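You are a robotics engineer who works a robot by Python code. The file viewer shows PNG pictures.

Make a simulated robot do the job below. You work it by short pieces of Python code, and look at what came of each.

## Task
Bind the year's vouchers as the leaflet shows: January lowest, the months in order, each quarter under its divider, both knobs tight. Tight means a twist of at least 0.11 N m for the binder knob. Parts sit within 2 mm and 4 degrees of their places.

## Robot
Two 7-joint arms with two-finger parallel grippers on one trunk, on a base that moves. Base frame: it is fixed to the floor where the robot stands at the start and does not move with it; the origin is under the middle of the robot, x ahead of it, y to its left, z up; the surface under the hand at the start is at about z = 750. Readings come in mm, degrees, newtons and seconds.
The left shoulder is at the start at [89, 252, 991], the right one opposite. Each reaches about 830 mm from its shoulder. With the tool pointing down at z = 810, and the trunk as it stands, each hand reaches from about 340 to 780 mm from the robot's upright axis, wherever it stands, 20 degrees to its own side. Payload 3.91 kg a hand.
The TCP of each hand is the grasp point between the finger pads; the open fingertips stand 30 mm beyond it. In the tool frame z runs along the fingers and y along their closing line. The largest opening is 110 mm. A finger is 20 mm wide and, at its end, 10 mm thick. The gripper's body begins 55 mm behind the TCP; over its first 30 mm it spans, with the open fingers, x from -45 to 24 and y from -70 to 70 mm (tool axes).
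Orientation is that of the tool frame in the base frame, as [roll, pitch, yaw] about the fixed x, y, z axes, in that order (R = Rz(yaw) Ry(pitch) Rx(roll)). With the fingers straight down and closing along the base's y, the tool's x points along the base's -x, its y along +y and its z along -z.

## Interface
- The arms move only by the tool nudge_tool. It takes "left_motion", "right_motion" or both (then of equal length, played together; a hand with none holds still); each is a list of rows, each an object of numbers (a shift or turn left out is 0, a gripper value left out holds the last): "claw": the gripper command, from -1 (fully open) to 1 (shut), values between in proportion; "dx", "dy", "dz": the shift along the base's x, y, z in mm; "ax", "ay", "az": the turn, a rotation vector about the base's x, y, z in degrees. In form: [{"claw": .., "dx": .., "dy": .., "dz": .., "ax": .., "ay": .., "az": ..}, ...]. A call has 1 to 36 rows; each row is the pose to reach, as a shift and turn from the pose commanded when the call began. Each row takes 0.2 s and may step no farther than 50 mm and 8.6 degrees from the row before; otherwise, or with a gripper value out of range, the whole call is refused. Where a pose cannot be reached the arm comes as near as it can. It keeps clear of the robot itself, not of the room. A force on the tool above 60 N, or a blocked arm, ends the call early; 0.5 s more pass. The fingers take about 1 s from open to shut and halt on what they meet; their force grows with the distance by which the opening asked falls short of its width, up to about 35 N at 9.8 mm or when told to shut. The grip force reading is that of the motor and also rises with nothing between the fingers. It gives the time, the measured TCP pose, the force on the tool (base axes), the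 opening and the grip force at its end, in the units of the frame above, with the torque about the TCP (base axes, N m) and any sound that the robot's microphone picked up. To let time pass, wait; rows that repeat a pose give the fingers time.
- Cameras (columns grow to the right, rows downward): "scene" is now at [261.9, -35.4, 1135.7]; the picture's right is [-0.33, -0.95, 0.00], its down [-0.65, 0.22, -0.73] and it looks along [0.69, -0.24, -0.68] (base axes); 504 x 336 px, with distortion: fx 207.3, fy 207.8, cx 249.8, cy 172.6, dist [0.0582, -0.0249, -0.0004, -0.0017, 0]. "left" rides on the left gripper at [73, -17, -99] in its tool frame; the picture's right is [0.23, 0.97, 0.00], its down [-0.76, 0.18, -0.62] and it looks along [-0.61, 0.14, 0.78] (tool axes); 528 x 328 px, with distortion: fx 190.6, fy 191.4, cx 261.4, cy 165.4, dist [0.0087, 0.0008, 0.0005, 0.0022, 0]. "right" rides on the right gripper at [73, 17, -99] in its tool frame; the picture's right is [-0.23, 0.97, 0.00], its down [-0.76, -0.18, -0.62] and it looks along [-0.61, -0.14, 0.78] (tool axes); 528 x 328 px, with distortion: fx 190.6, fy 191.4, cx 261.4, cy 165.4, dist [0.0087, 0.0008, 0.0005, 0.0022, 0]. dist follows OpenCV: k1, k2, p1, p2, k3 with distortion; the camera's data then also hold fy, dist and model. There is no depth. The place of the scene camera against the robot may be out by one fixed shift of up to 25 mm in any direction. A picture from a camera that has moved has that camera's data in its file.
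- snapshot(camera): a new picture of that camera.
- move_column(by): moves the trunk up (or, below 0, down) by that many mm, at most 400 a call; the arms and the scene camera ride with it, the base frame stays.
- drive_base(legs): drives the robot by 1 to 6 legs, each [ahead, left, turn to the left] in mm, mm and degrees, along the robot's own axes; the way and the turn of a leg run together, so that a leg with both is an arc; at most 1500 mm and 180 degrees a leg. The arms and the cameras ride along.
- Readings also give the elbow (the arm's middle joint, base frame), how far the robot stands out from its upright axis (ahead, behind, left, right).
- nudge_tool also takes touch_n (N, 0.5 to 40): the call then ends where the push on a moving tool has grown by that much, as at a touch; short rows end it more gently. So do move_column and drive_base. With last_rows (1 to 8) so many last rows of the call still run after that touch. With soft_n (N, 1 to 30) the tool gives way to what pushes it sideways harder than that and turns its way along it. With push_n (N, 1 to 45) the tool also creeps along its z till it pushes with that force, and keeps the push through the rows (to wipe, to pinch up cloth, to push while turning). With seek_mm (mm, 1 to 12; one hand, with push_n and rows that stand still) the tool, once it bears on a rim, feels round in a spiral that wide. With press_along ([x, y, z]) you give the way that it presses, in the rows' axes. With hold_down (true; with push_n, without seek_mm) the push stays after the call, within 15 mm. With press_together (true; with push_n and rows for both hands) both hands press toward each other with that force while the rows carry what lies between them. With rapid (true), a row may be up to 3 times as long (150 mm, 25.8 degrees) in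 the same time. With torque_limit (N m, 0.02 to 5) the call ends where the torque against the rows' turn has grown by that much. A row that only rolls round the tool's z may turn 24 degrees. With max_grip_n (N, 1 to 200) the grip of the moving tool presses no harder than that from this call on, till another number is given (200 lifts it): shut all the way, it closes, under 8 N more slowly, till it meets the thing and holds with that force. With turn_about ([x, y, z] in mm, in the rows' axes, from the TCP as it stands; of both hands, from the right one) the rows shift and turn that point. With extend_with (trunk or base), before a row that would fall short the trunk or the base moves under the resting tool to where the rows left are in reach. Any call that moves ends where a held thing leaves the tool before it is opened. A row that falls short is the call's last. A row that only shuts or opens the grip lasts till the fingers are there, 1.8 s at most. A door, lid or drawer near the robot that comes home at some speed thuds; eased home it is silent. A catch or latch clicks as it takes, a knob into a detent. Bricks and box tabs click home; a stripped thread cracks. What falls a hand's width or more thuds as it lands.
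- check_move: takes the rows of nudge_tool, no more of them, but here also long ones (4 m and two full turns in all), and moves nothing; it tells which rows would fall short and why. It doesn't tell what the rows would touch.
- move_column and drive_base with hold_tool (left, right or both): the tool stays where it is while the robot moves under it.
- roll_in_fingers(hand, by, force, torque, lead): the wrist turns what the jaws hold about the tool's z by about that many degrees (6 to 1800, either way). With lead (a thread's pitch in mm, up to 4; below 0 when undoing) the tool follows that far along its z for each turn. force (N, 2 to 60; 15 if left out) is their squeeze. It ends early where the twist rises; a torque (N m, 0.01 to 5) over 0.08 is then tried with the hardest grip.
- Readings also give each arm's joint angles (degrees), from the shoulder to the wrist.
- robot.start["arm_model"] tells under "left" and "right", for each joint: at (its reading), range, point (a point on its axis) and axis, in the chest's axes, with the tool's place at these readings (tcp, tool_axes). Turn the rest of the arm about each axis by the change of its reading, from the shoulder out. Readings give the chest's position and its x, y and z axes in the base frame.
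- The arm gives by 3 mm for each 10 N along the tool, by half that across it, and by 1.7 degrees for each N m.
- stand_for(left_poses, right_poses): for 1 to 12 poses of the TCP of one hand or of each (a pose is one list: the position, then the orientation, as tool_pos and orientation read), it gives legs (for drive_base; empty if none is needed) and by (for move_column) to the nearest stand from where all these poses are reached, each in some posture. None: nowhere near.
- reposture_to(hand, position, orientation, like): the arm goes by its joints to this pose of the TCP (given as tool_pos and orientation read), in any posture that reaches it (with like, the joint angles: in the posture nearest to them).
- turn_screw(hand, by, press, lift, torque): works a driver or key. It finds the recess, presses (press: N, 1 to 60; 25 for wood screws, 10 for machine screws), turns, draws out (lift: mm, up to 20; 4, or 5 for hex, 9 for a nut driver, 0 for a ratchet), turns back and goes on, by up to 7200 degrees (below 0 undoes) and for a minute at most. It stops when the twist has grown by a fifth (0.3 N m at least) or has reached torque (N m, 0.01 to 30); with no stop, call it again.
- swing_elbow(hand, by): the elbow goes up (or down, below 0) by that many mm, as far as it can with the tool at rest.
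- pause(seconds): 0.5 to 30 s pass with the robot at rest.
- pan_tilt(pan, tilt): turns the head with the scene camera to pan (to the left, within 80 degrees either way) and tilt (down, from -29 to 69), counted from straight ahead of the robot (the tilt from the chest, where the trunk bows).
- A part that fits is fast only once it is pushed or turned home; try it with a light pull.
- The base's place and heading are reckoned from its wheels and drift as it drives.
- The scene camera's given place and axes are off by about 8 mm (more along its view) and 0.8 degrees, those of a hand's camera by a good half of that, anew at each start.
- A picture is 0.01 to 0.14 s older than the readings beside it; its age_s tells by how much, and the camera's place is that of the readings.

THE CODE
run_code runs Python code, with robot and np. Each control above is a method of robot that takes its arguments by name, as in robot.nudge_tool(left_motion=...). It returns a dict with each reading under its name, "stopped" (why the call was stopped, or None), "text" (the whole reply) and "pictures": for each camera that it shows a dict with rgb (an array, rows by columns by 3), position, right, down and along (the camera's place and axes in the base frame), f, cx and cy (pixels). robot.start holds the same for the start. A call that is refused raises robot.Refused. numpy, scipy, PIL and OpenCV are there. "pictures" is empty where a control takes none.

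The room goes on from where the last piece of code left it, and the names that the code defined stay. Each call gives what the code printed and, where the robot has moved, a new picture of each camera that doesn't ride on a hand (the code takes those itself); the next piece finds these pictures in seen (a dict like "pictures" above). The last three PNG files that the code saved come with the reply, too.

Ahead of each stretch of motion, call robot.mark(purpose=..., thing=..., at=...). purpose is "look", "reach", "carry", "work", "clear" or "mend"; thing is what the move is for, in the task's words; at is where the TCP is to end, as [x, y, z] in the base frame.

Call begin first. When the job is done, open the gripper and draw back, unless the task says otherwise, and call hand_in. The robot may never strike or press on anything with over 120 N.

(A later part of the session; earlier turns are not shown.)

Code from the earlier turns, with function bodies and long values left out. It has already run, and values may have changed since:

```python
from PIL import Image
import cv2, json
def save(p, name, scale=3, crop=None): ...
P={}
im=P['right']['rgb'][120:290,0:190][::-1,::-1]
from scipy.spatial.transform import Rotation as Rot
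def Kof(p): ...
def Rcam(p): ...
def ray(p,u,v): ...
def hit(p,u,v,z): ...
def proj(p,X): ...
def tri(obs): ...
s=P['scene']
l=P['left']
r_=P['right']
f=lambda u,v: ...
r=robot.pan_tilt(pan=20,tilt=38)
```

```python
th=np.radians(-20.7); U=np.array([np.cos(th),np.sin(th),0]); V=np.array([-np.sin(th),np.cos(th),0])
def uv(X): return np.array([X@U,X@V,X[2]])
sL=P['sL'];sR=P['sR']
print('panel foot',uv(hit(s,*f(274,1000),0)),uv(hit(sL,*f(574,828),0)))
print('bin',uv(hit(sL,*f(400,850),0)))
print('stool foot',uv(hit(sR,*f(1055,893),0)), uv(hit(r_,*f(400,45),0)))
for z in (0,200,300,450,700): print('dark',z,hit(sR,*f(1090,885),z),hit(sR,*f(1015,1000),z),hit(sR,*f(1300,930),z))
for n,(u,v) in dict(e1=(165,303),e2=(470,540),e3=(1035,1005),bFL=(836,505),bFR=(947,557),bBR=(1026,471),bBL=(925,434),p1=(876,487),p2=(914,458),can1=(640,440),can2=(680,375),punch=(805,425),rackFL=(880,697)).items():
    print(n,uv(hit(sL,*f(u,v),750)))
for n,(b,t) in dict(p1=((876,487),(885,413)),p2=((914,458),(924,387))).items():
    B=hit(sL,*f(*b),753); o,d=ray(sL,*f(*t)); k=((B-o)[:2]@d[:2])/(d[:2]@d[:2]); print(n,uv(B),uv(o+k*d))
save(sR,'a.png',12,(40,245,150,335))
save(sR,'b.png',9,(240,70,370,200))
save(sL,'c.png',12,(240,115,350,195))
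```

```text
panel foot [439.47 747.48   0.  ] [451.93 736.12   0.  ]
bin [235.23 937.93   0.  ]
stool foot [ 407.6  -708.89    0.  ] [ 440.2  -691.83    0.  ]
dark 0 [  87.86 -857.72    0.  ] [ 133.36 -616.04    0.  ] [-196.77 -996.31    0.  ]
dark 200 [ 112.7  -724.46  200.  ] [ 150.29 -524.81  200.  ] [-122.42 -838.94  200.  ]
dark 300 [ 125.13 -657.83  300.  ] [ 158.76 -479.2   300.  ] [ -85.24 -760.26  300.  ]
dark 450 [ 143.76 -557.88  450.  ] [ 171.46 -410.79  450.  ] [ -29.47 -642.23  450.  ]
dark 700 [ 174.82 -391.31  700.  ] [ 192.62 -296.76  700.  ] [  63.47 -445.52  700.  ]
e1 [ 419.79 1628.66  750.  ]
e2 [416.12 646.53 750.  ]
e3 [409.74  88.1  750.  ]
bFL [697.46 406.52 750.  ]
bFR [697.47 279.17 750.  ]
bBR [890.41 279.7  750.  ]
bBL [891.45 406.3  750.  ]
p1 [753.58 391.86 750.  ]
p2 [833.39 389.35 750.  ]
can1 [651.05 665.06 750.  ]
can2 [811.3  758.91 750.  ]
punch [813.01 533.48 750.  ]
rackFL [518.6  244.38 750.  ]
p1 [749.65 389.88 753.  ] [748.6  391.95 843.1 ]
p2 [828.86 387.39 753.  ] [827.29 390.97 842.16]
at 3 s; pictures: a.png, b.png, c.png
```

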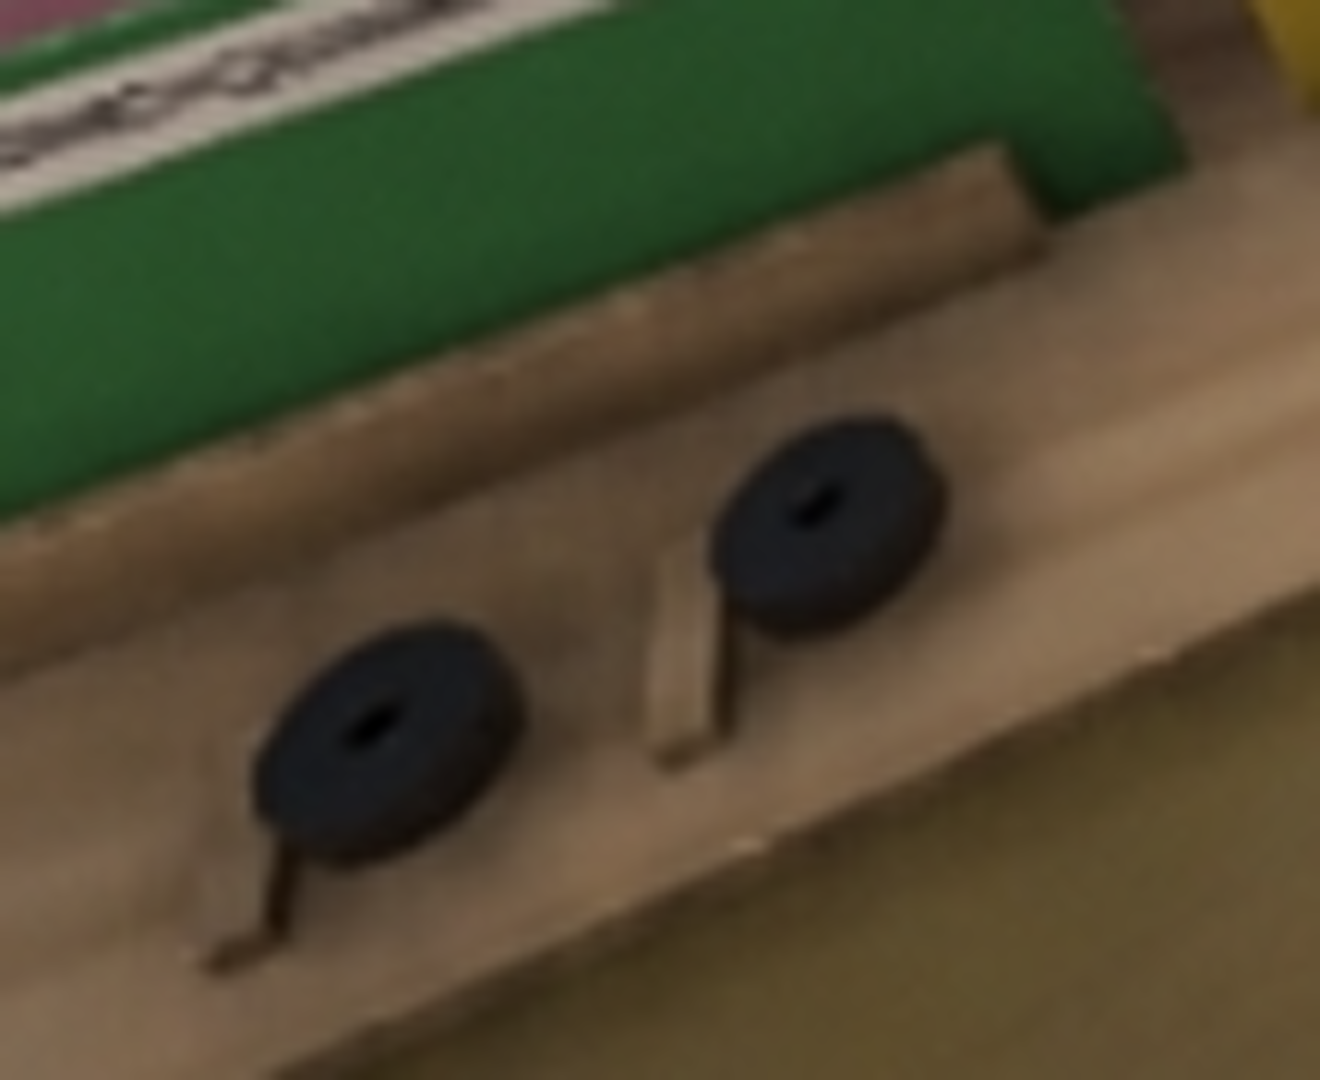

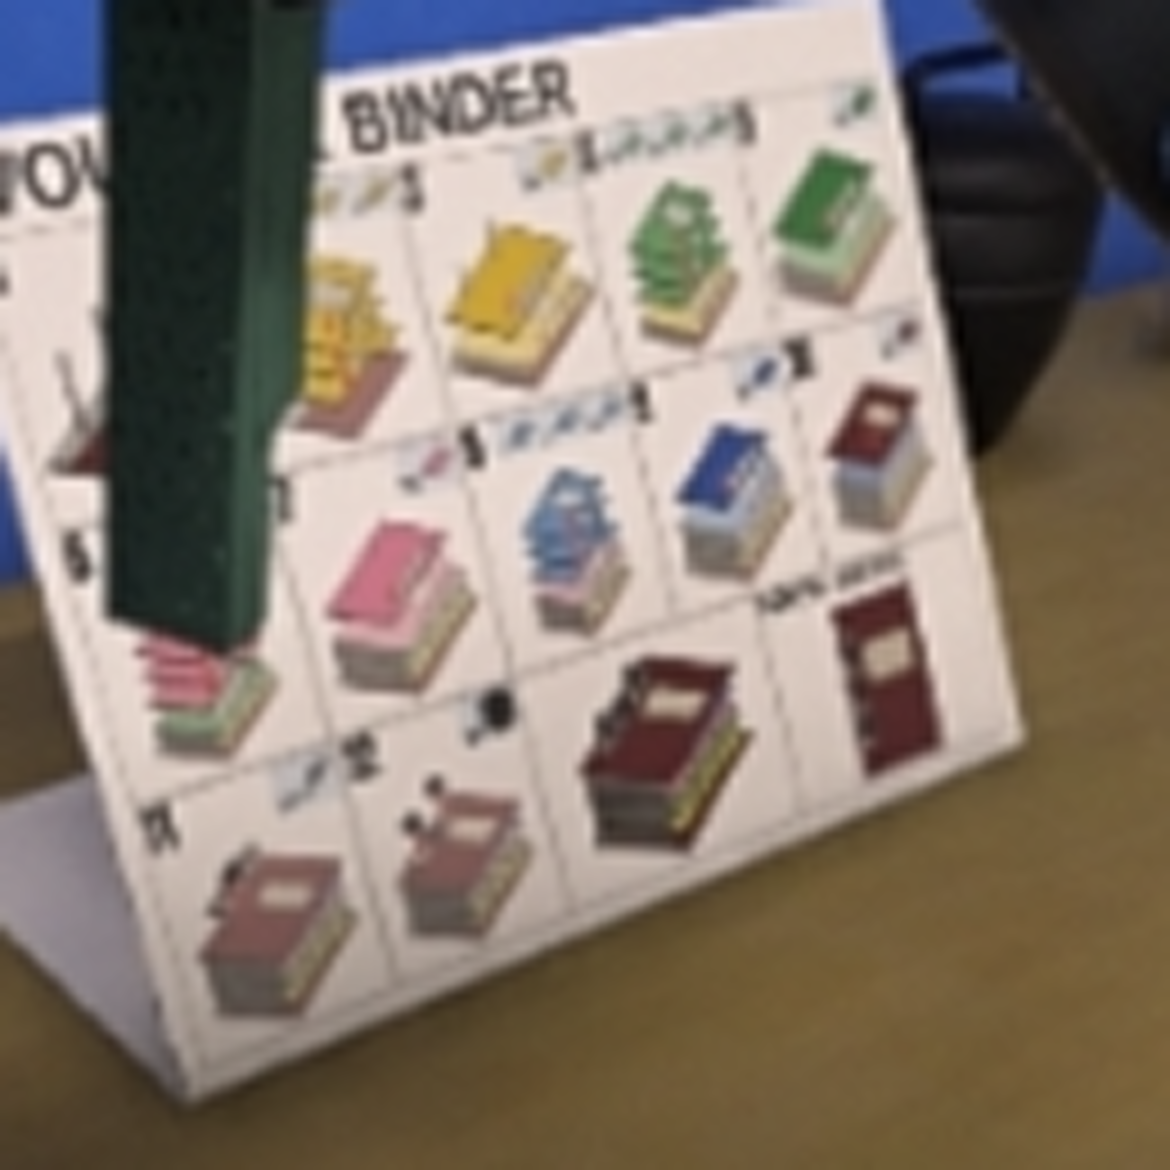

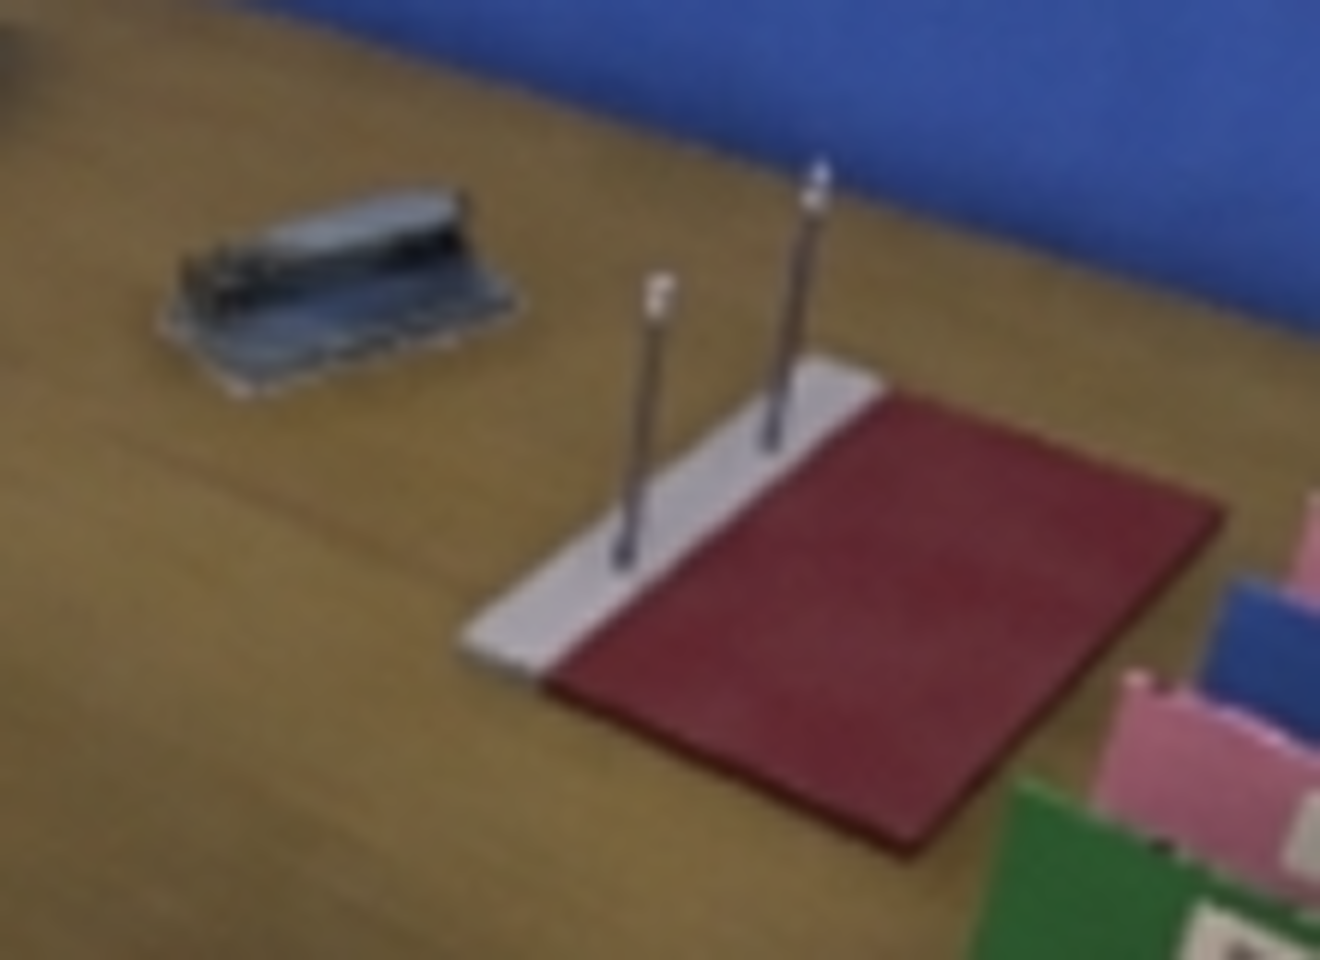

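```python
goal=150*U+225*V; disp=goal[:2]-np.array([0.2,3.8]); dth=np.radians(-20.4)
a=-dth/2+np.radians(0.3); Rm=np.array([[np.cos(a),-np.sin(a)],[np.sin(a),np.cos(a)]])
leg=Rm@disp/np.sinc(dth/2/np.pi); print(goal,leg)
robot.mark(purpose="reach", thing="vouchers and binder", at=[float(x) for x in goal+373*U-218*V+[0,0,1066]])
r=robot.drive_base(legs=[[float(leg[0]),float(leg[1]),-20.4]])
print(r['text'])
r=robot.pan_tilt(pan=0,tilt=46)
for c in ['scene','left','right']:
    P[c+'1']=robot.snapshot(camera=c)['pictures'][c]; save(P[c+'1'],c+'.png')
```

```text
[219.85 157.45   0.  ] [188.97 192.12]
time: 5.6
left_tool_pos: [682.6, 111.7, 1107.3]
left_orientation: [-179.9, 0.0, 160.0]
left_contact_force: [0.0, 0.6, -0.4]
left_moment: [0.0, -0.02, -0.02]
left_grip_width: 109.9
left_grasp_force: 0.0
left_joint angles: [156.4, 27.0, -76.1, 90.4, -60.1, 115.2, -106.4]
left_elbow: [675.7, 384.6, 1151.9]
right_tool_pos: [487.9, -183.2, 1067.5]
right_orientation: [179.9, 0.0, 160.0]
right_contact_force: [0.2, 0.4, -0.6]
right_moment: [-0.01, -0.03, 0.01]
right_grip_width: 110.0
right_grasp_force: 0.1
right_joint angles: [152.9, 48.1, -69.8, 116.2, -53.0, 115.2, -100.0]
right_elbow: [332.3, -403.6, 1108.3]
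trunk travel left (down, up): [-250.0, 264.0]
robot x, y, heading: [211.2, 152.9, -20.0]
stands out: [500.0, 322.0, 449.0, 554.0]
chest position: [280.2, 124.7, 1002.9]
chest axes: [[0.7588, -0.2755, -0.5902], [0.3415, 0.9399, 0.0004], [0.5546, -0.2019, 0.8073]]
head pan, tilt: [19.9, 38.0]
at 7 s; pictures: scene, scene.png, left.png, right.png
```

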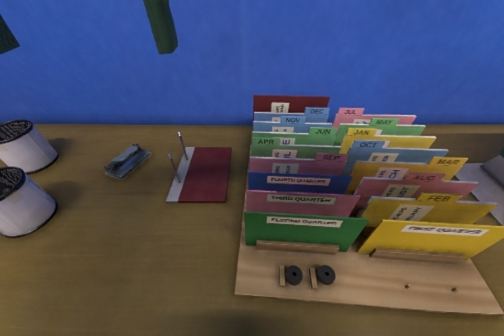

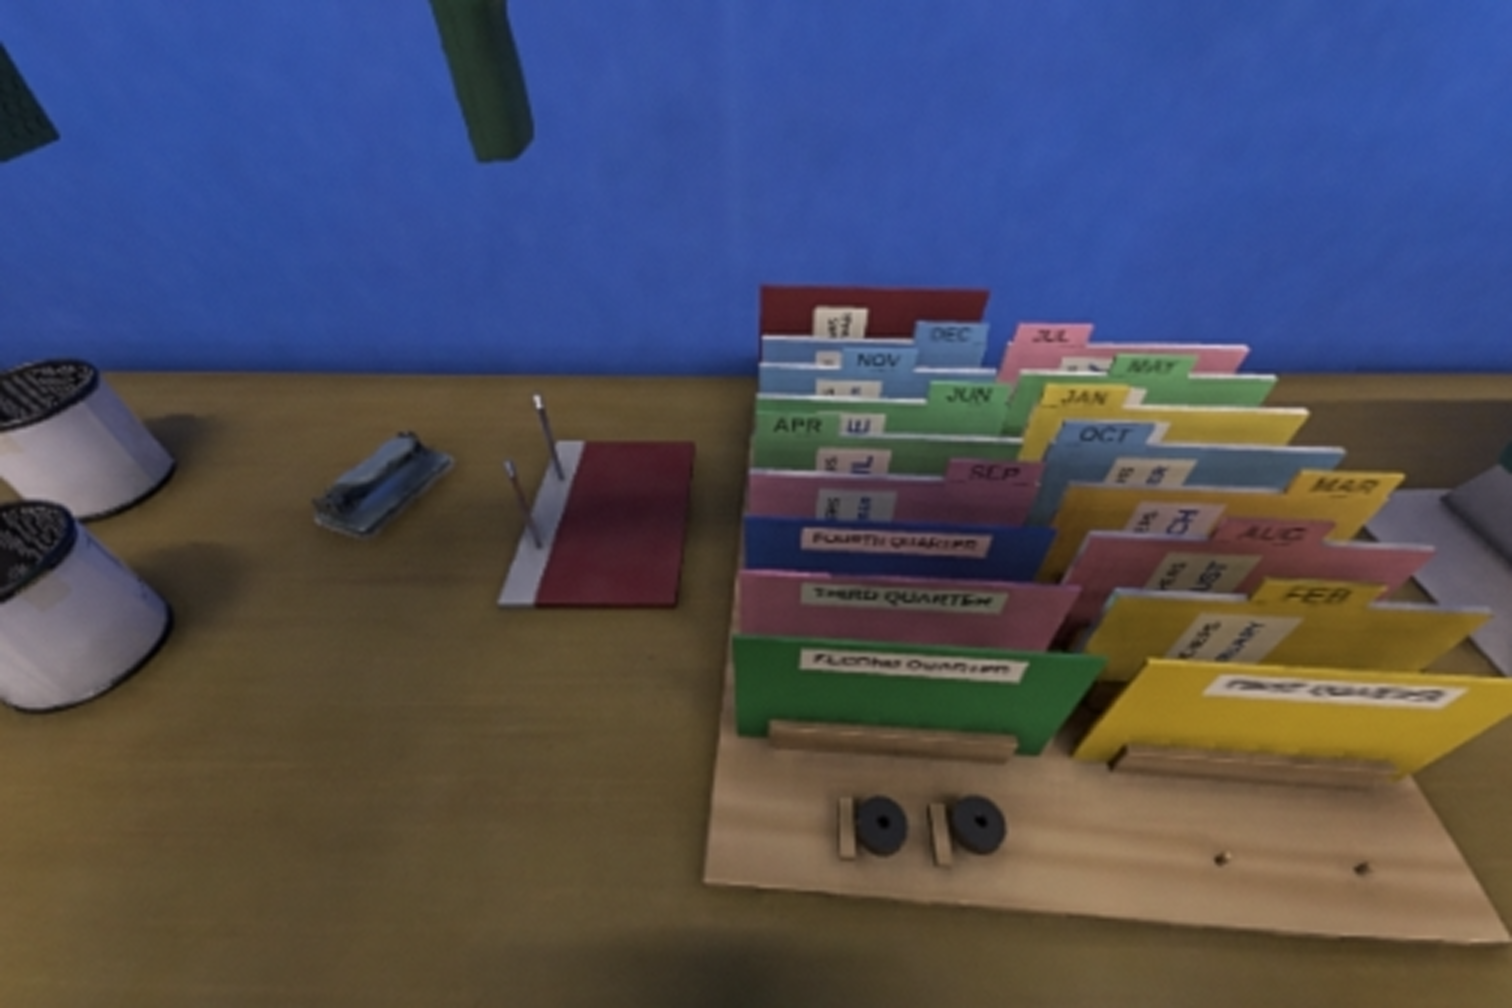

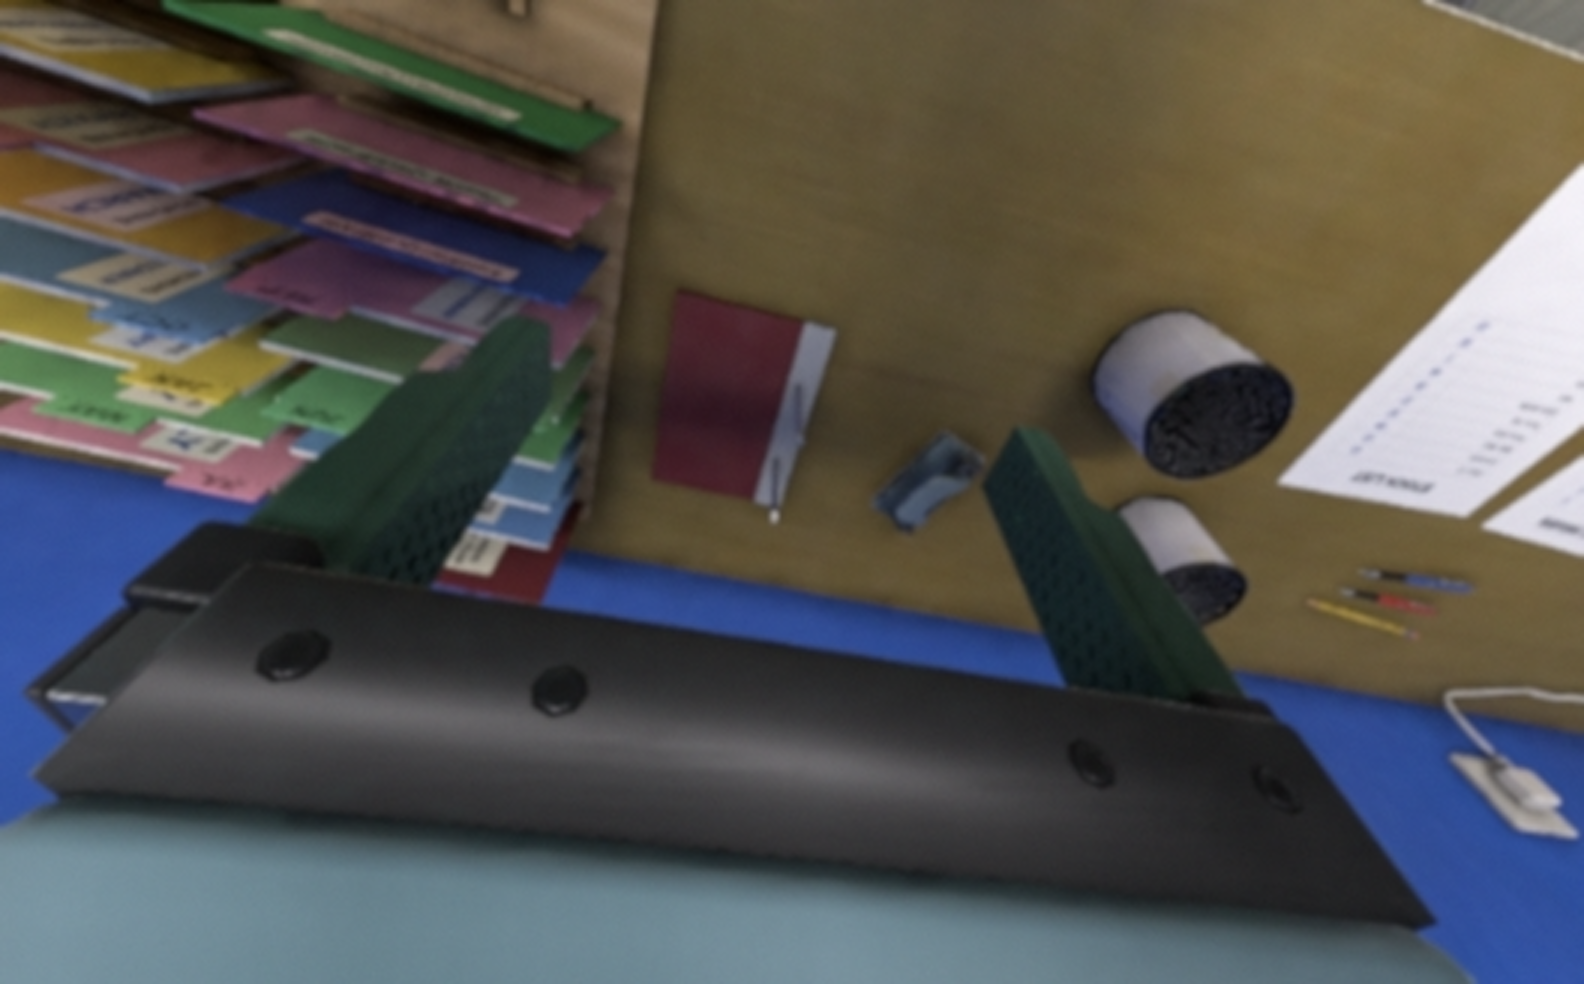

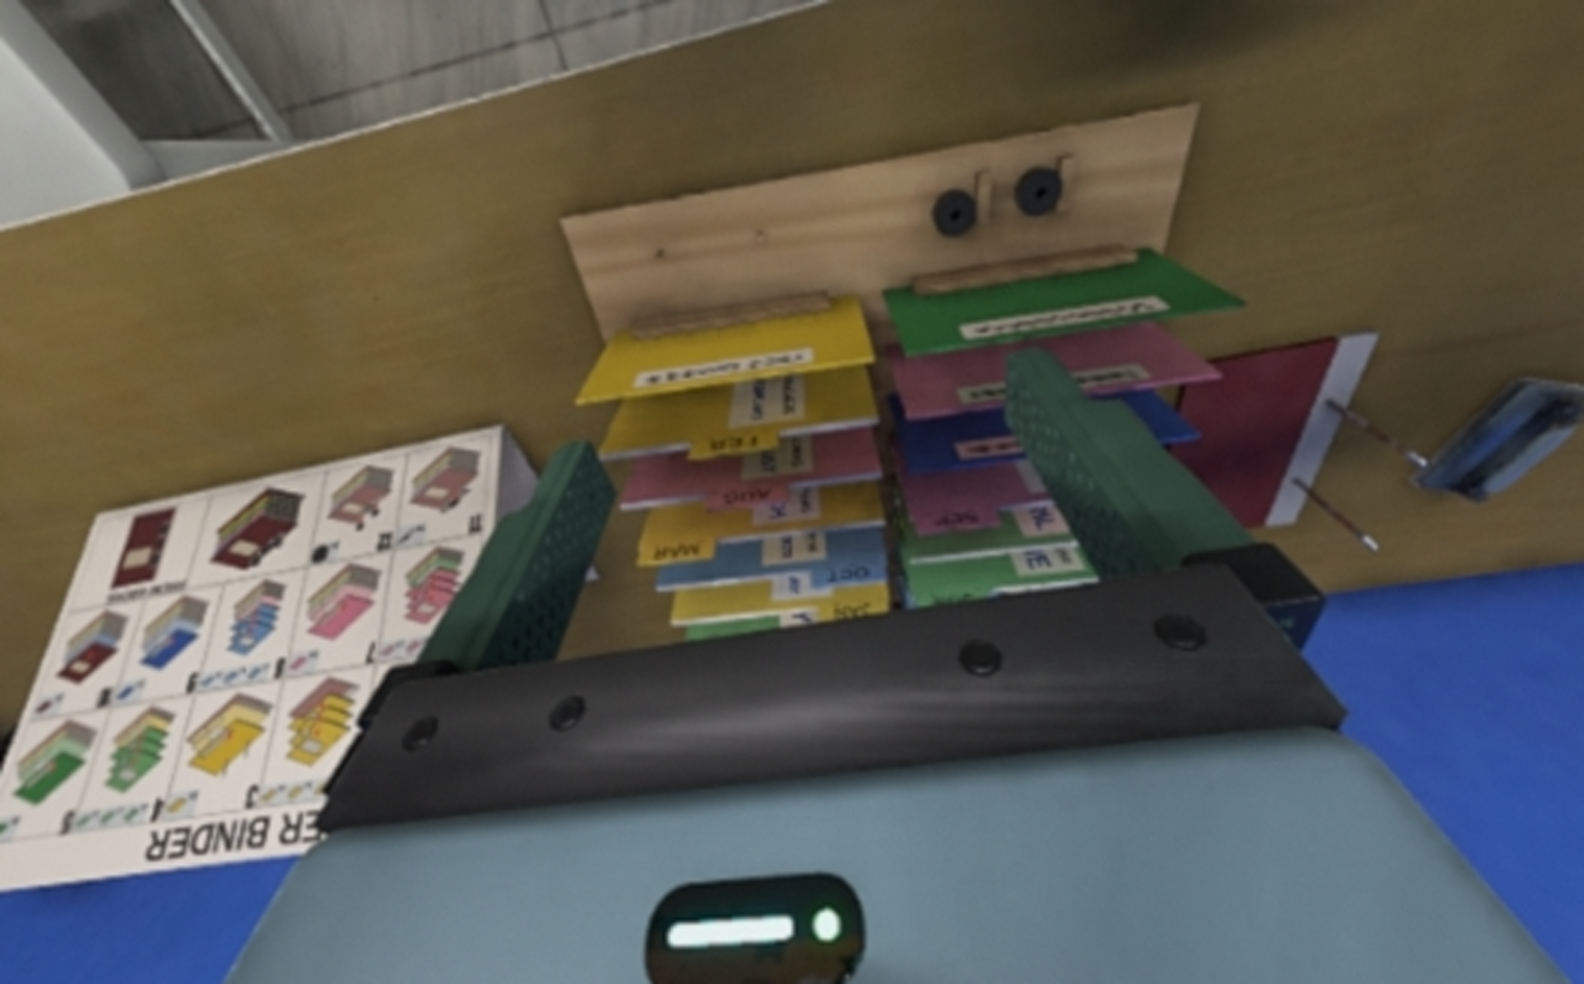

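```python
im=P['right1']['rgb'][135:300,0:185][::-1,::-1]
Image.fromarray(cv2.resize(im,None,fx=8,fy=8,interpolation=cv2.INTER_LANCZOS4)).save('a.png')
save(P['scene1'],'b.png',7,(270,235,480,315))
save(P['left1'],'c.png',7,(0,90,215,210))
```

```text
at 7 s; pictures: a.png, b.png, c.png
```

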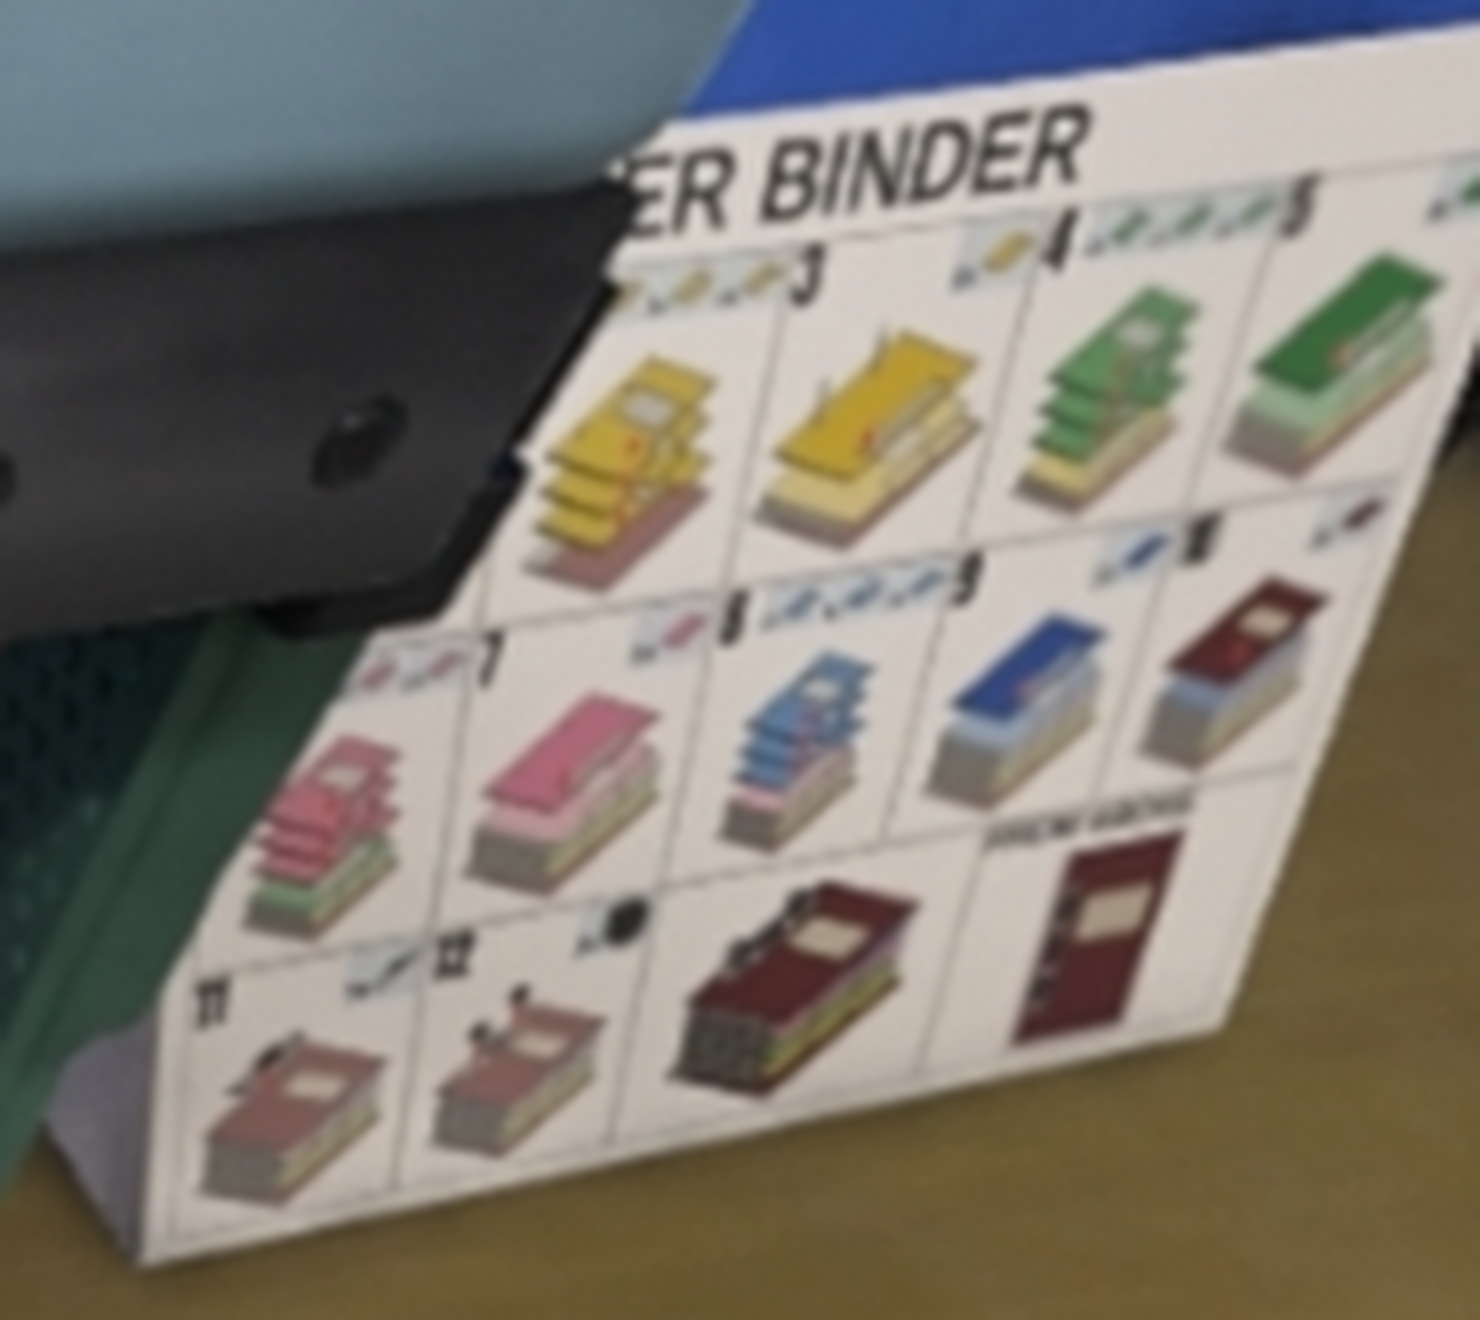

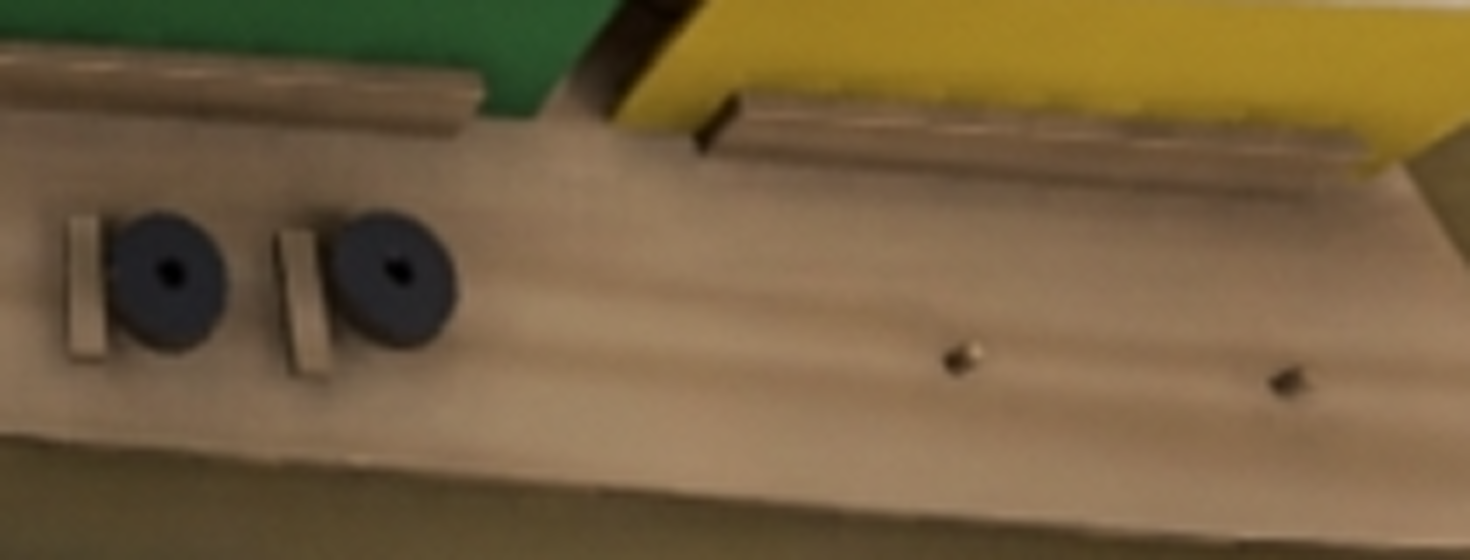

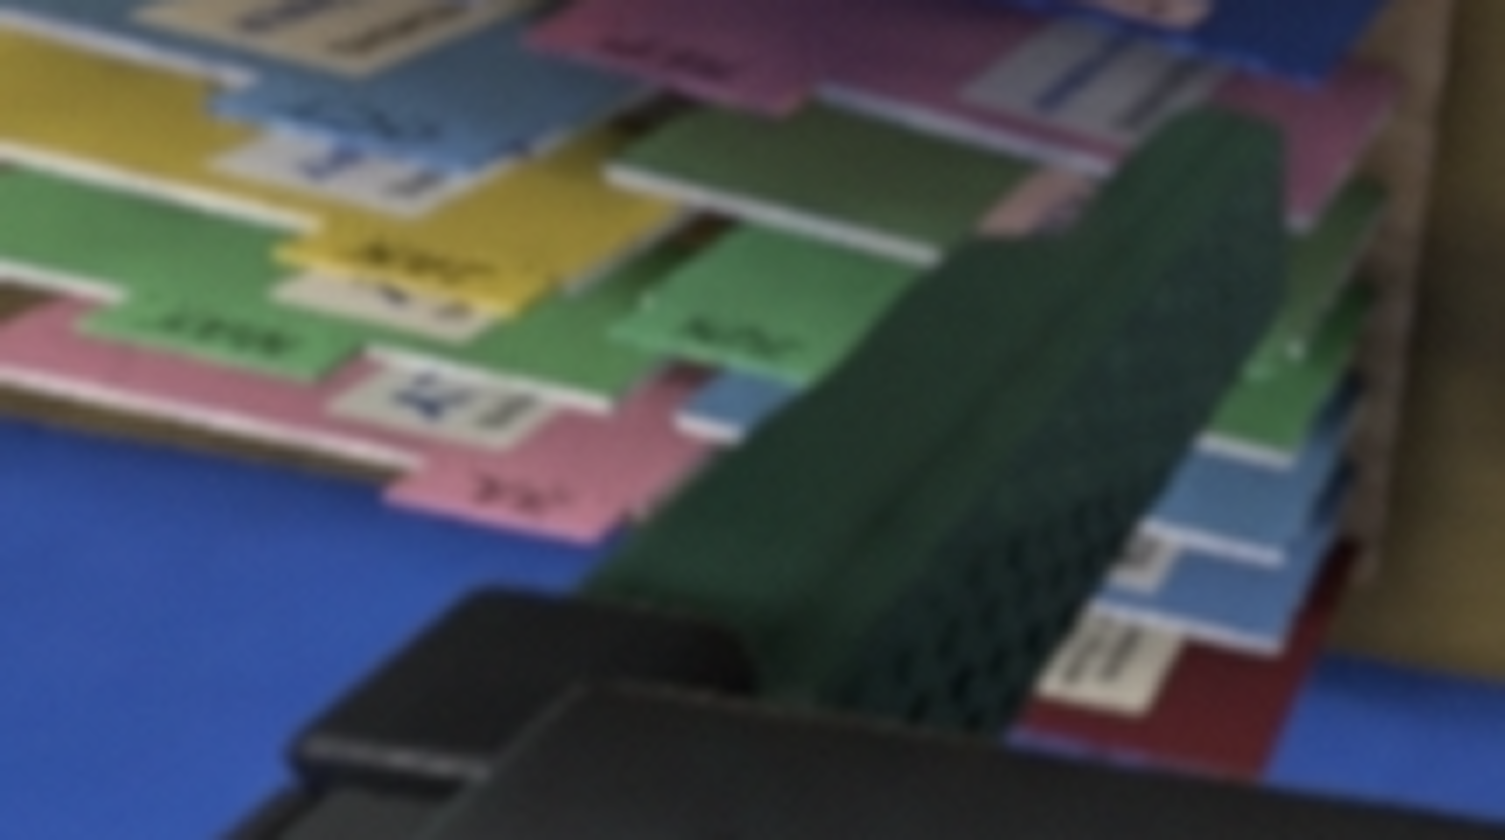

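```python
from scipy.optimize import least_squares
OBS={
'rackFL':dict(scene=(496,660),left=(660,318),right=(1172,397),sL=(880,695),scene1=(705,880),right1=(1198,103)),
'rackFR':dict(scene=(1077,704),right=(677,303),sR=(747,740),right1=(561,219)),
'knobL':dict(scene=(630,620),left=(532,284),sL=(1023,732),sR=(214,916),scene1=(883,822),right1=(1040,193)),
'knobR':dict(scene=(703,620),left=(457,244),right=(992,414),sL=(1110,779),sR=(325,860),scene1=(981,822),right1=(956,215)),
'pin1':dict(scene=(876,651),left=(267,102),right=(838,372),sR=(555,783),scene1=(1220,859),right1=(760,235),sL=(1354,964)),
'pin2':dict(scene=(975,658),left=(129,11),right=(750,356),sR=(654,739),scene1=(1361,869),right1=(660,252)),
'bFL':dict(scene=(383,493),left=(721,539),sL=(835,504),scene1=(499,603),left1=(836,330),right1=(1378,335)),
'bFR':dict(left=(612,483),sL=(947,556),scene1=(676,603),left1=(679,292)),
'bBR':dict(left=(544,591),sL=(1026,471),scene1=(694,443),left1=(652,478)),
'bBL':dict(scene=(459,386),sL=(924,433),scene1=(559,441),left1=(784,507),right1=(1295,523)),
'tip1':dict(scene=(388,376),sL=(885,413),scene1=(507,461),left1=(800,440),right1=(1426,465)),
'tip2':dict(scene=(426,336),sL=(925,386),scene1=(536,395),left1=(773,522),right1=(1377,549)),
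'foot1':dict(scene=(424,458),sL=(876,486),scene1=(540,547),left1=(799,384),right1=(1329,402)),
'foot2':dict(scene=(456,413),sL=(913,457),scene1=(562,480),left1=(778,458),right1=(1295,479)),
'Q1TL':dict(scene=(796,491),left=(245,282),right=(913,521),sR=(399,656),sL=(1338,708),scene1=(1149,659),right1=(874,362)),
'Q1TR':dict(scene=(1081,501),right=(658,480),sR=(682,566),right1=(576,404)),
'Q2TL':dict(scene=(510,472),left=(567,453),sL=(975,539),scene1=(733,635),left1=(577,151),right1=(1246,303)),
'Q2TR':dict(scene=(771,486),left=(289,300),sL=(1290,683),sR=(360,671),scene1=(1106,656),left1=(161,8),right1=(906,357)),
'Q3TL':dict(scene=(531,437),sL=(1003,513),scene1=(739,570),left1=(571,237),right1=(1222,377)),
'Q3TR':dict(left=(272,357),sL=(1308,641),scene1=(1079,586),left1=(194,114),right1=(902,420),sR=(360,623)),
'Q4TL':dict(scene=(550,405),sL=(1027,488),scene1=(744,516),left1=(567,305),right1=(1200,437)),
'Q4TR':dict(sL=(1320,605),scene1=(1056,528),left1=(222,205),right1=(906,474),sR=(361,586)),
'covTL':dict(scene=(617,258),sL=(1145,361),scene1=(760,285),left1=(541,603),sR=(82,454)),
'covTR':dict(scene=(797,264),sL=(1403,424),scene1=(990,290),sR=(350,408)),
'FEBTR':dict(scene=(1061,463),scene1=(1494,609),right1=(600,456),sR=(662,535)),
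'FEBTL':dict(scene=(800,452),scene1=(1116,592),right1=(879,423),left1=(150,99),sL=(1351,663)),
'AUGTR':dict(scene=(1044,428),scene1=(1435,547),right1=(620,507),sR=(642,507)),
'AUGTL':dict(scene=(801,420),scene1=(1093,534),right1=(881,475),left1=(184,192),sL=(1361,623)),
'OCTTR':dict(scene=(1021,370),scene1=(1344,448),right1=(656,589)),
'JANTR':dict(scene=(1009,348),scene1=(1308,409),right1=(671,623),sR=(596,442)),
'MAYTR':dict(scene=(1000,326),scene1=(1277,376),sR=(584,424)),
'JULTR':dict(scene=(991,306),scene1=(1249,346),sR=(573,407)),
'SEPTL':dict(scene=(565,379),sL=(1050,469),scene1=(749,472),left1=(560,369)),
'JUNTL':dict(scene=(593,333),sL=(1093,431),scene1=(755,395),left1=(557,465)),
'NOVTL':dict(scene=(604,312),sL=(1110,414),scene1=(758,364),left1=(552,508)),
'DECTL':dict(scene=(615,295),sL=(1128,398),scene1=(761,337),left1=(548,547)),
'Q1BL':dict(scene=(794,592),left=(346,234),sR=(448,764),sL=(1243,815),scene1=(1073,756),right1=(859,296)),
'Q2BL':dict(scene=(543,577),left=(601,381),sL=(947,643),scene1=(736,735),left1=(622,123),right1=(1152,249)),
'Q2BR':dict(scene=(769,590),left=(385,251),sL=(1207,796),scene1=(1039,756),right1=(882,291),sR=(415,774)),
}
names=list(OBS); camof=dict(scene='s',sL='s',sR='s',scene1='s',left='l',left1='l',right='r',right1='r')
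def adj(p,key,x):
    q=dict(p); k='slr'.index(camof[key]); R=Rcam(p)
    pos=p['position']+R@x[6*k:6*k+3]; R=R@Rot.from_rotvec(x[6*k+3:6*k+6]/1000).as_matrix()
    if camof[key]=='s':
        hd=Rot.from_euler('z',-20 if key.endswith('1') else 0,degrees=True); pos=pos+hd.apply(x[18:21])
    if not key.endswith('1'):
        Rz=Rot.from_euler('z',x[23]/1000).as_matrix(); pos=Rz@pos+np.array([x[21],x[22],0]); R=Rz@R
    q['position']=pos;q['right'],q['down'],q['along']=R.T; return q
sig=np.array([5,5,8,9,9,9]+[3,3,4,5,5,5]*2+[12,12,12,10,10,15.])
X0=np.array([tri([(P[k],*f(*v)) for k,v in OBS[n].items()])[0] for n in names])
def res(x):
    C={k:adj(P[k],k,x) for k in camof}; X=x[24:].reshape(-1,3); e=[]
    for k in camof:
        idx=[i for i,n in enumerate(names) if k in OBS[n]]
        e.append(((proj(C[k],X[idx])-np.array([f(*OBS[names[i]][k]) for i in idx]))/0.4).ravel())
    return np.concatenate(e+[x[:24]/sig])
sol=least_squares(res,np.r_[np.zeros(24),X0.ravel()],loss='soft_l1')
print(sol.x[:24], np.sqrt(np.mean(sol.fun**2)))
XB=dict(zip(names,sol.x[24:].reshape(-1,3))); xb=sol.x[:24].copy()
for n in names: print(n,XB[n],uv(XB[n]))
```

```text
[ -4.06  -4.51   1.76  12.86  -3.87   4.75  -1.33   1.36   2.65  -8.86   6.64  -4.76   0.36  -2.93 -11.65  -3.45   1.83  -6.99   9.18  -1.2   -3.66  -3.56
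  -7.76   5.29] 1.1001006491602827
rackFL [576.22  48.29 763.19] [521.95 248.85 763.19]
rackFR [ 416.82 -314.35  760.4 ] [ 501.03 -146.72  760.4 ]
knobL [565.98 -46.27 780.34] [545.8  156.78 780.34]
knobR [548.93 -94.87 781.39] [547.03 105.29 781.39]
pin1 [ 494.93 -207.92  765.25] [536.48 -19.55 765.25]
pin2 [ 466.86 -270.7   766.12] [532.41 -88.2  766.12]
bFL [801.61 137.34 761.29] [701.31 411.83 761.29]
bFR [757.64  18.43 758.88] [702.21 285.05 758.88]
bBR [928.08 -46.79 764.24] [884.7  284.28 764.24]
bBL [980.14  72.63 761.38] [891.19 414.4  761.38]
tip1 [843.52 103.43 851.9 ] [752.51 394.92 851.9 ]
tip2 [918.99  75.61 851.45] [832.94 395.57 851.45]
foot1 [844.88 103.77 763.42] [753.66 395.72 763.42]
foot2 [919.62  75.94 762.67] [833.41 396.1  762.67]
Q1TL [ 565.72 -173.39  868.83] [590.48  37.77 868.83]
Q1TR [ 495.48 -339.41  864.95] [ 583.47 -142.36  864.95]
Q2TL [645.31   7.94 868.83] [600.84 235.53 868.83]
Q2TR [ 573.67 -155.17  869.27] [591.48  57.63 869.27]
Q3TL [684.14  -8.61 868.84] [643.02 233.77 868.84]
Q3TR [ 611.77 -172.72  869.36] [633.33  54.68 869.36]
Q4TL [721.68 -25.1  869.04] [683.96 231.61 869.04]
Q4TR [ 650.49 -190.18  867.39] [675.72  52.03 867.39]
covTL [ 951.75 -122.19  892.24] [933.5  222.12 892.24]
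covTR [ 875.84 -294.44  892.  ] [923.37  34.16 892.  ]
FEBTR [ 529.42 -349.97  870.98] [ 618.95 -140.24  870.98]
FEBTL [ 603.59 -189.02  868.49] [631.44  36.53 868.49]
AUGTR [ 568.66 -368.84  869.32] [ 662.33 -144.02  869.32]
AUGTL [ 641.97 -205.93  867.35] [673.32  34.29 867.35]
OCTTR [ 645.36 -402.44  870.12] [ 745.95 -148.34  870.12]
JANTR [ 683.24 -419.24  869.62] [ 787.33 -150.67  869.62]
MAYTR [ 720.43 -435.73  869.96] [ 827.95 -152.95  869.96]
JULTR [ 758.64 -452.52  870.34] [ 869.62 -155.15  870.34]
SEPTL [759.6  -42.08 868.57] [725.44 229.13 868.57]
JUNTL [835.56 -74.97 868.62] [808.12 225.22 868.62]
NOVTL [872.34 -91.18 869.87] [848.26 223.05 869.87]
DECTL [ 911.27 -108.92  869.65] [890.94 220.22 869.65]
Q1BL [ 564.41 -172.62  766.64] [588.99  38.03 766.64]
Q2BL [644.53   8.52 765.05] [599.91 235.79 765.05]
Q2BR [ 571.97 -154.83  766.57] [589.77  57.35 766.57]
at 7 s; pictures: none, as the robot has not moved
```

```python
AM=robot.start['arm_model']
last=r
def chestT(r): 
    R=np.array(r['chest axes']).T; u,s_,vt=np.linalg.svd(R); return u@vt,np.array(r['chest position'])
def fk(hand,q,CT):
    m=AM[hand]; R=np.eye(3); t=np.zeros(3); pts=[];axs=[]
    for i in range(7):
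        a=np.array(m['axis'][i]);a=a/np.linalg.norm(a);p=np.array(m['point'][i])
        pts.append(R@p+t);axs.append(R@a)
        Ri=Rot.from_rotvec(a*np.radians(q[i]-m['at'][i])).as_matrix()
        t=t+R@(p-Ri@p); R=R@Ri
    Rc,pc=CT
    return Rc@(R@np.array(m['tcp'])+t)+pc, Rc@R@np.array(m['tool_axes']).T, np.array(pts)@Rc.T+pc, np.array(axs)@Rc.T
def W(u,v,z): return u*U+v*V+np.array([0,0,z])
def Rof(r,h): return Rot.from_euler('xyz',r[h+'_orientation'],degrees=True).as_matrix()
def ik(hand,pos,R,q0,CT,it=60):
    q=np.array(q0,float); lo,hi=np.array(AM[hand]['range']).T
    for _ in range(it):
        p,Rt,pts,axs=fk(hand,q,CT)
        e=np.r_[pos-p,200*Rot.from_matrix(R@Rt.T).as_rotvec()]
        if np.linalg.norm(e)<0.1: break
        J=np.vstack([np.cross(axs,p-pts).T,200*axs.T])
        free=np.ones(7)
        for k in range(2):
            Jf=J*free; dq=np.degrees(Jf.T@np.linalg.solve(Jf@Jf.T+100*np.eye(6),e))
            free=free*~(((q>=hi-1e-6)&(dq>0))|((q<=lo+1e-6)&(dq<0)))
        dq*=min(1,15/np.abs(dq).max()); q=np.clip(q+dq,lo,hi)
    return q,np.linalg.norm(e),pts
CT=chestT(last); print(fk('right',last['right_joint angles'],CT)[0],last['right_tool_pos'])
Z=np.array([0,0,1.])
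def frame(x,z): 
    z=z/np.linalg.norm(z); x=x-z*(x@z); x/=np.linalg.norm(x); return np.array([x,np.cross(z,x),z]).T
def dirv(deg): return np.cos(np.radians(deg))*U+np.sin(np.radians(deg))*V
def eul(R): return [float(a) for a in Rot.from_matrix(R).as_euler('xyz',degrees=True)]
Rpick=frame(dirv(90-3.1),-Z)
def Rplace(deg): return frame(dirv(deg+90),dirv(deg))
rng=np.random.default_rng(0)
for name,pos,R in [('JAN',W(792,-62,845),Rpick),('JUL',W(874,-67,845),Rpick),('cov',W(928,128,865),Rpick),('Q2',W(596,146,845),Rpick),('place20',W(658,397,830),Rplace(20)),('place35',W(668,397,830),Rplace(35))]:
    print(name); sols=[]
    lo,hi=np.array(AM['right']['range']).T
    for k in range(25):
        q0=last['right_joint angles'] if k==0 else rng.uniform(lo,hi)
        q,e,pts=ik('right',pos,R,q0,CT)
        if e<1: sols.append((pts[3][2],k,q,uv(pts[3])))
    sols.sort(key=lambda a:a[0])
    for a in sols[::max(1,len(sols)//4)]+[a for a in sols if a[1]==0]: print('  ',a[1],a[2].round(),a[3].round())
poses=[list(map(float,p))+eul(R) for p,R in [(W(874,-67,845),Rpick),(W(928,128,865),Rpick),(W(874,-67,975),Rpick),(W(928,128,975),Rpick),(W(596,146,845),Rpick),(W(658,397,830),Rplace(20))]]
print(robot.stand_for(right_poses=poses))
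```

```text
[ 489.   -181.91 1066.76] [489.1, -182.0, 1066.0]
JAN
   5 [ 109.  -23.   49.   71.  -62. -115.   58.] [545.  79. 918.]
   23 [ -65.  146.  119.   71.   73. -108.  126.] [ 528. -196.  948.]
   6 [-42. 143.  78.  71. -80.  88. -53.] [ 520. -208. 1041.]
   4 [-31. 147.  56.  71. 115. -77. 123.] [ 517. -191. 1089.]
   0 [131.  38. -91.  71. -87.  93. -53.] [ 522. -210. 1016.]
JUL
   23 [ 119.   10.  -29.   25. -149.  105.  -83.] [570. -72. 978.]
   12 [ 121.   -4.   40.   25.  -41. -104.   81.] [573. -25. 983.]
   9 [ 121.   12.  -44.   25.   47. -103.  100.] [570. -80. 985.]
   13 [130.  16. -89.  25.  90. -94. 103.] [ 567.  -92. 1013.]
   0 [130.  16. -90.  25. -89.  94. -77.] [ 567.  -92. 1014.]
   18 [ 138.   13. -129.   25.  -53.   86.  -79.] [ 566.  -83. 1039.]
   0 [130.  16. -90.  25. -89.  94. -77.] [ 567.  -92. 1014.]
cov
Q2
code9:28: RuntimeWarning: divide by zero encountered in scalar divide
  dq*=min(1,15/np.abs(dq).max()); q=np.clip(q+dq,lo,hi)
   24 [110.  23. -64. 113. -96. 113.  -0.] [ 548. -136.  918.]
   8 [112.  24. -66. 113. -95. 111.  -0.] [ 549. -139.  926.]
   4 [117.  25. -72. 113. -92. 106.   0.] [ 550. -147.  950.]
   0 [141.  27. -99. 113. -79.  83.  -2.] [ 541. -156. 1065.]
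   0 [141.  27. -99. 113. -79.  83.  -2.] [ 541. -156. 1065.]
place20
   9 [ 45. -23. -50.  98. -57. -41. 129.] [299. 118. 700.]
   15 [ 45. -23. -50.  98. -57. -41. 129.] [299. 118. 700.]
   6 [ 45. -23. -50.  98. -57. -41. 129.] [299. 118. 700.]
   22 [ 72.  -8. -72.  98. 135.  67. -25.] [435.  43. 732.]
place35
   24 [ 46. -20. -43. 101. -22. -33. 102.] [312.  98. 693.]
   9 [ 80.   1. -74. 101. 148.  54. -23.] [473.  -9. 755.]
   8 [ 93.   3. -87. 101. -29. -61. 172.] [518. -20. 809.]
   12 [ 114.    1. -107.  101.  -21.  -71. -165.] [562.  -5. 912.]
{'stopped': None, 'text': 'legs: [[150.0, -75.0, 0.0], [0.0, 0.0, 30.0]]\nby: 200.0', 'legs': [[150.0, -75.0, 0.0], [0.0, 0.0, 30.0]], 'by': 200.0, 'pictures': {}}
at 7 s; pictures: scene
```

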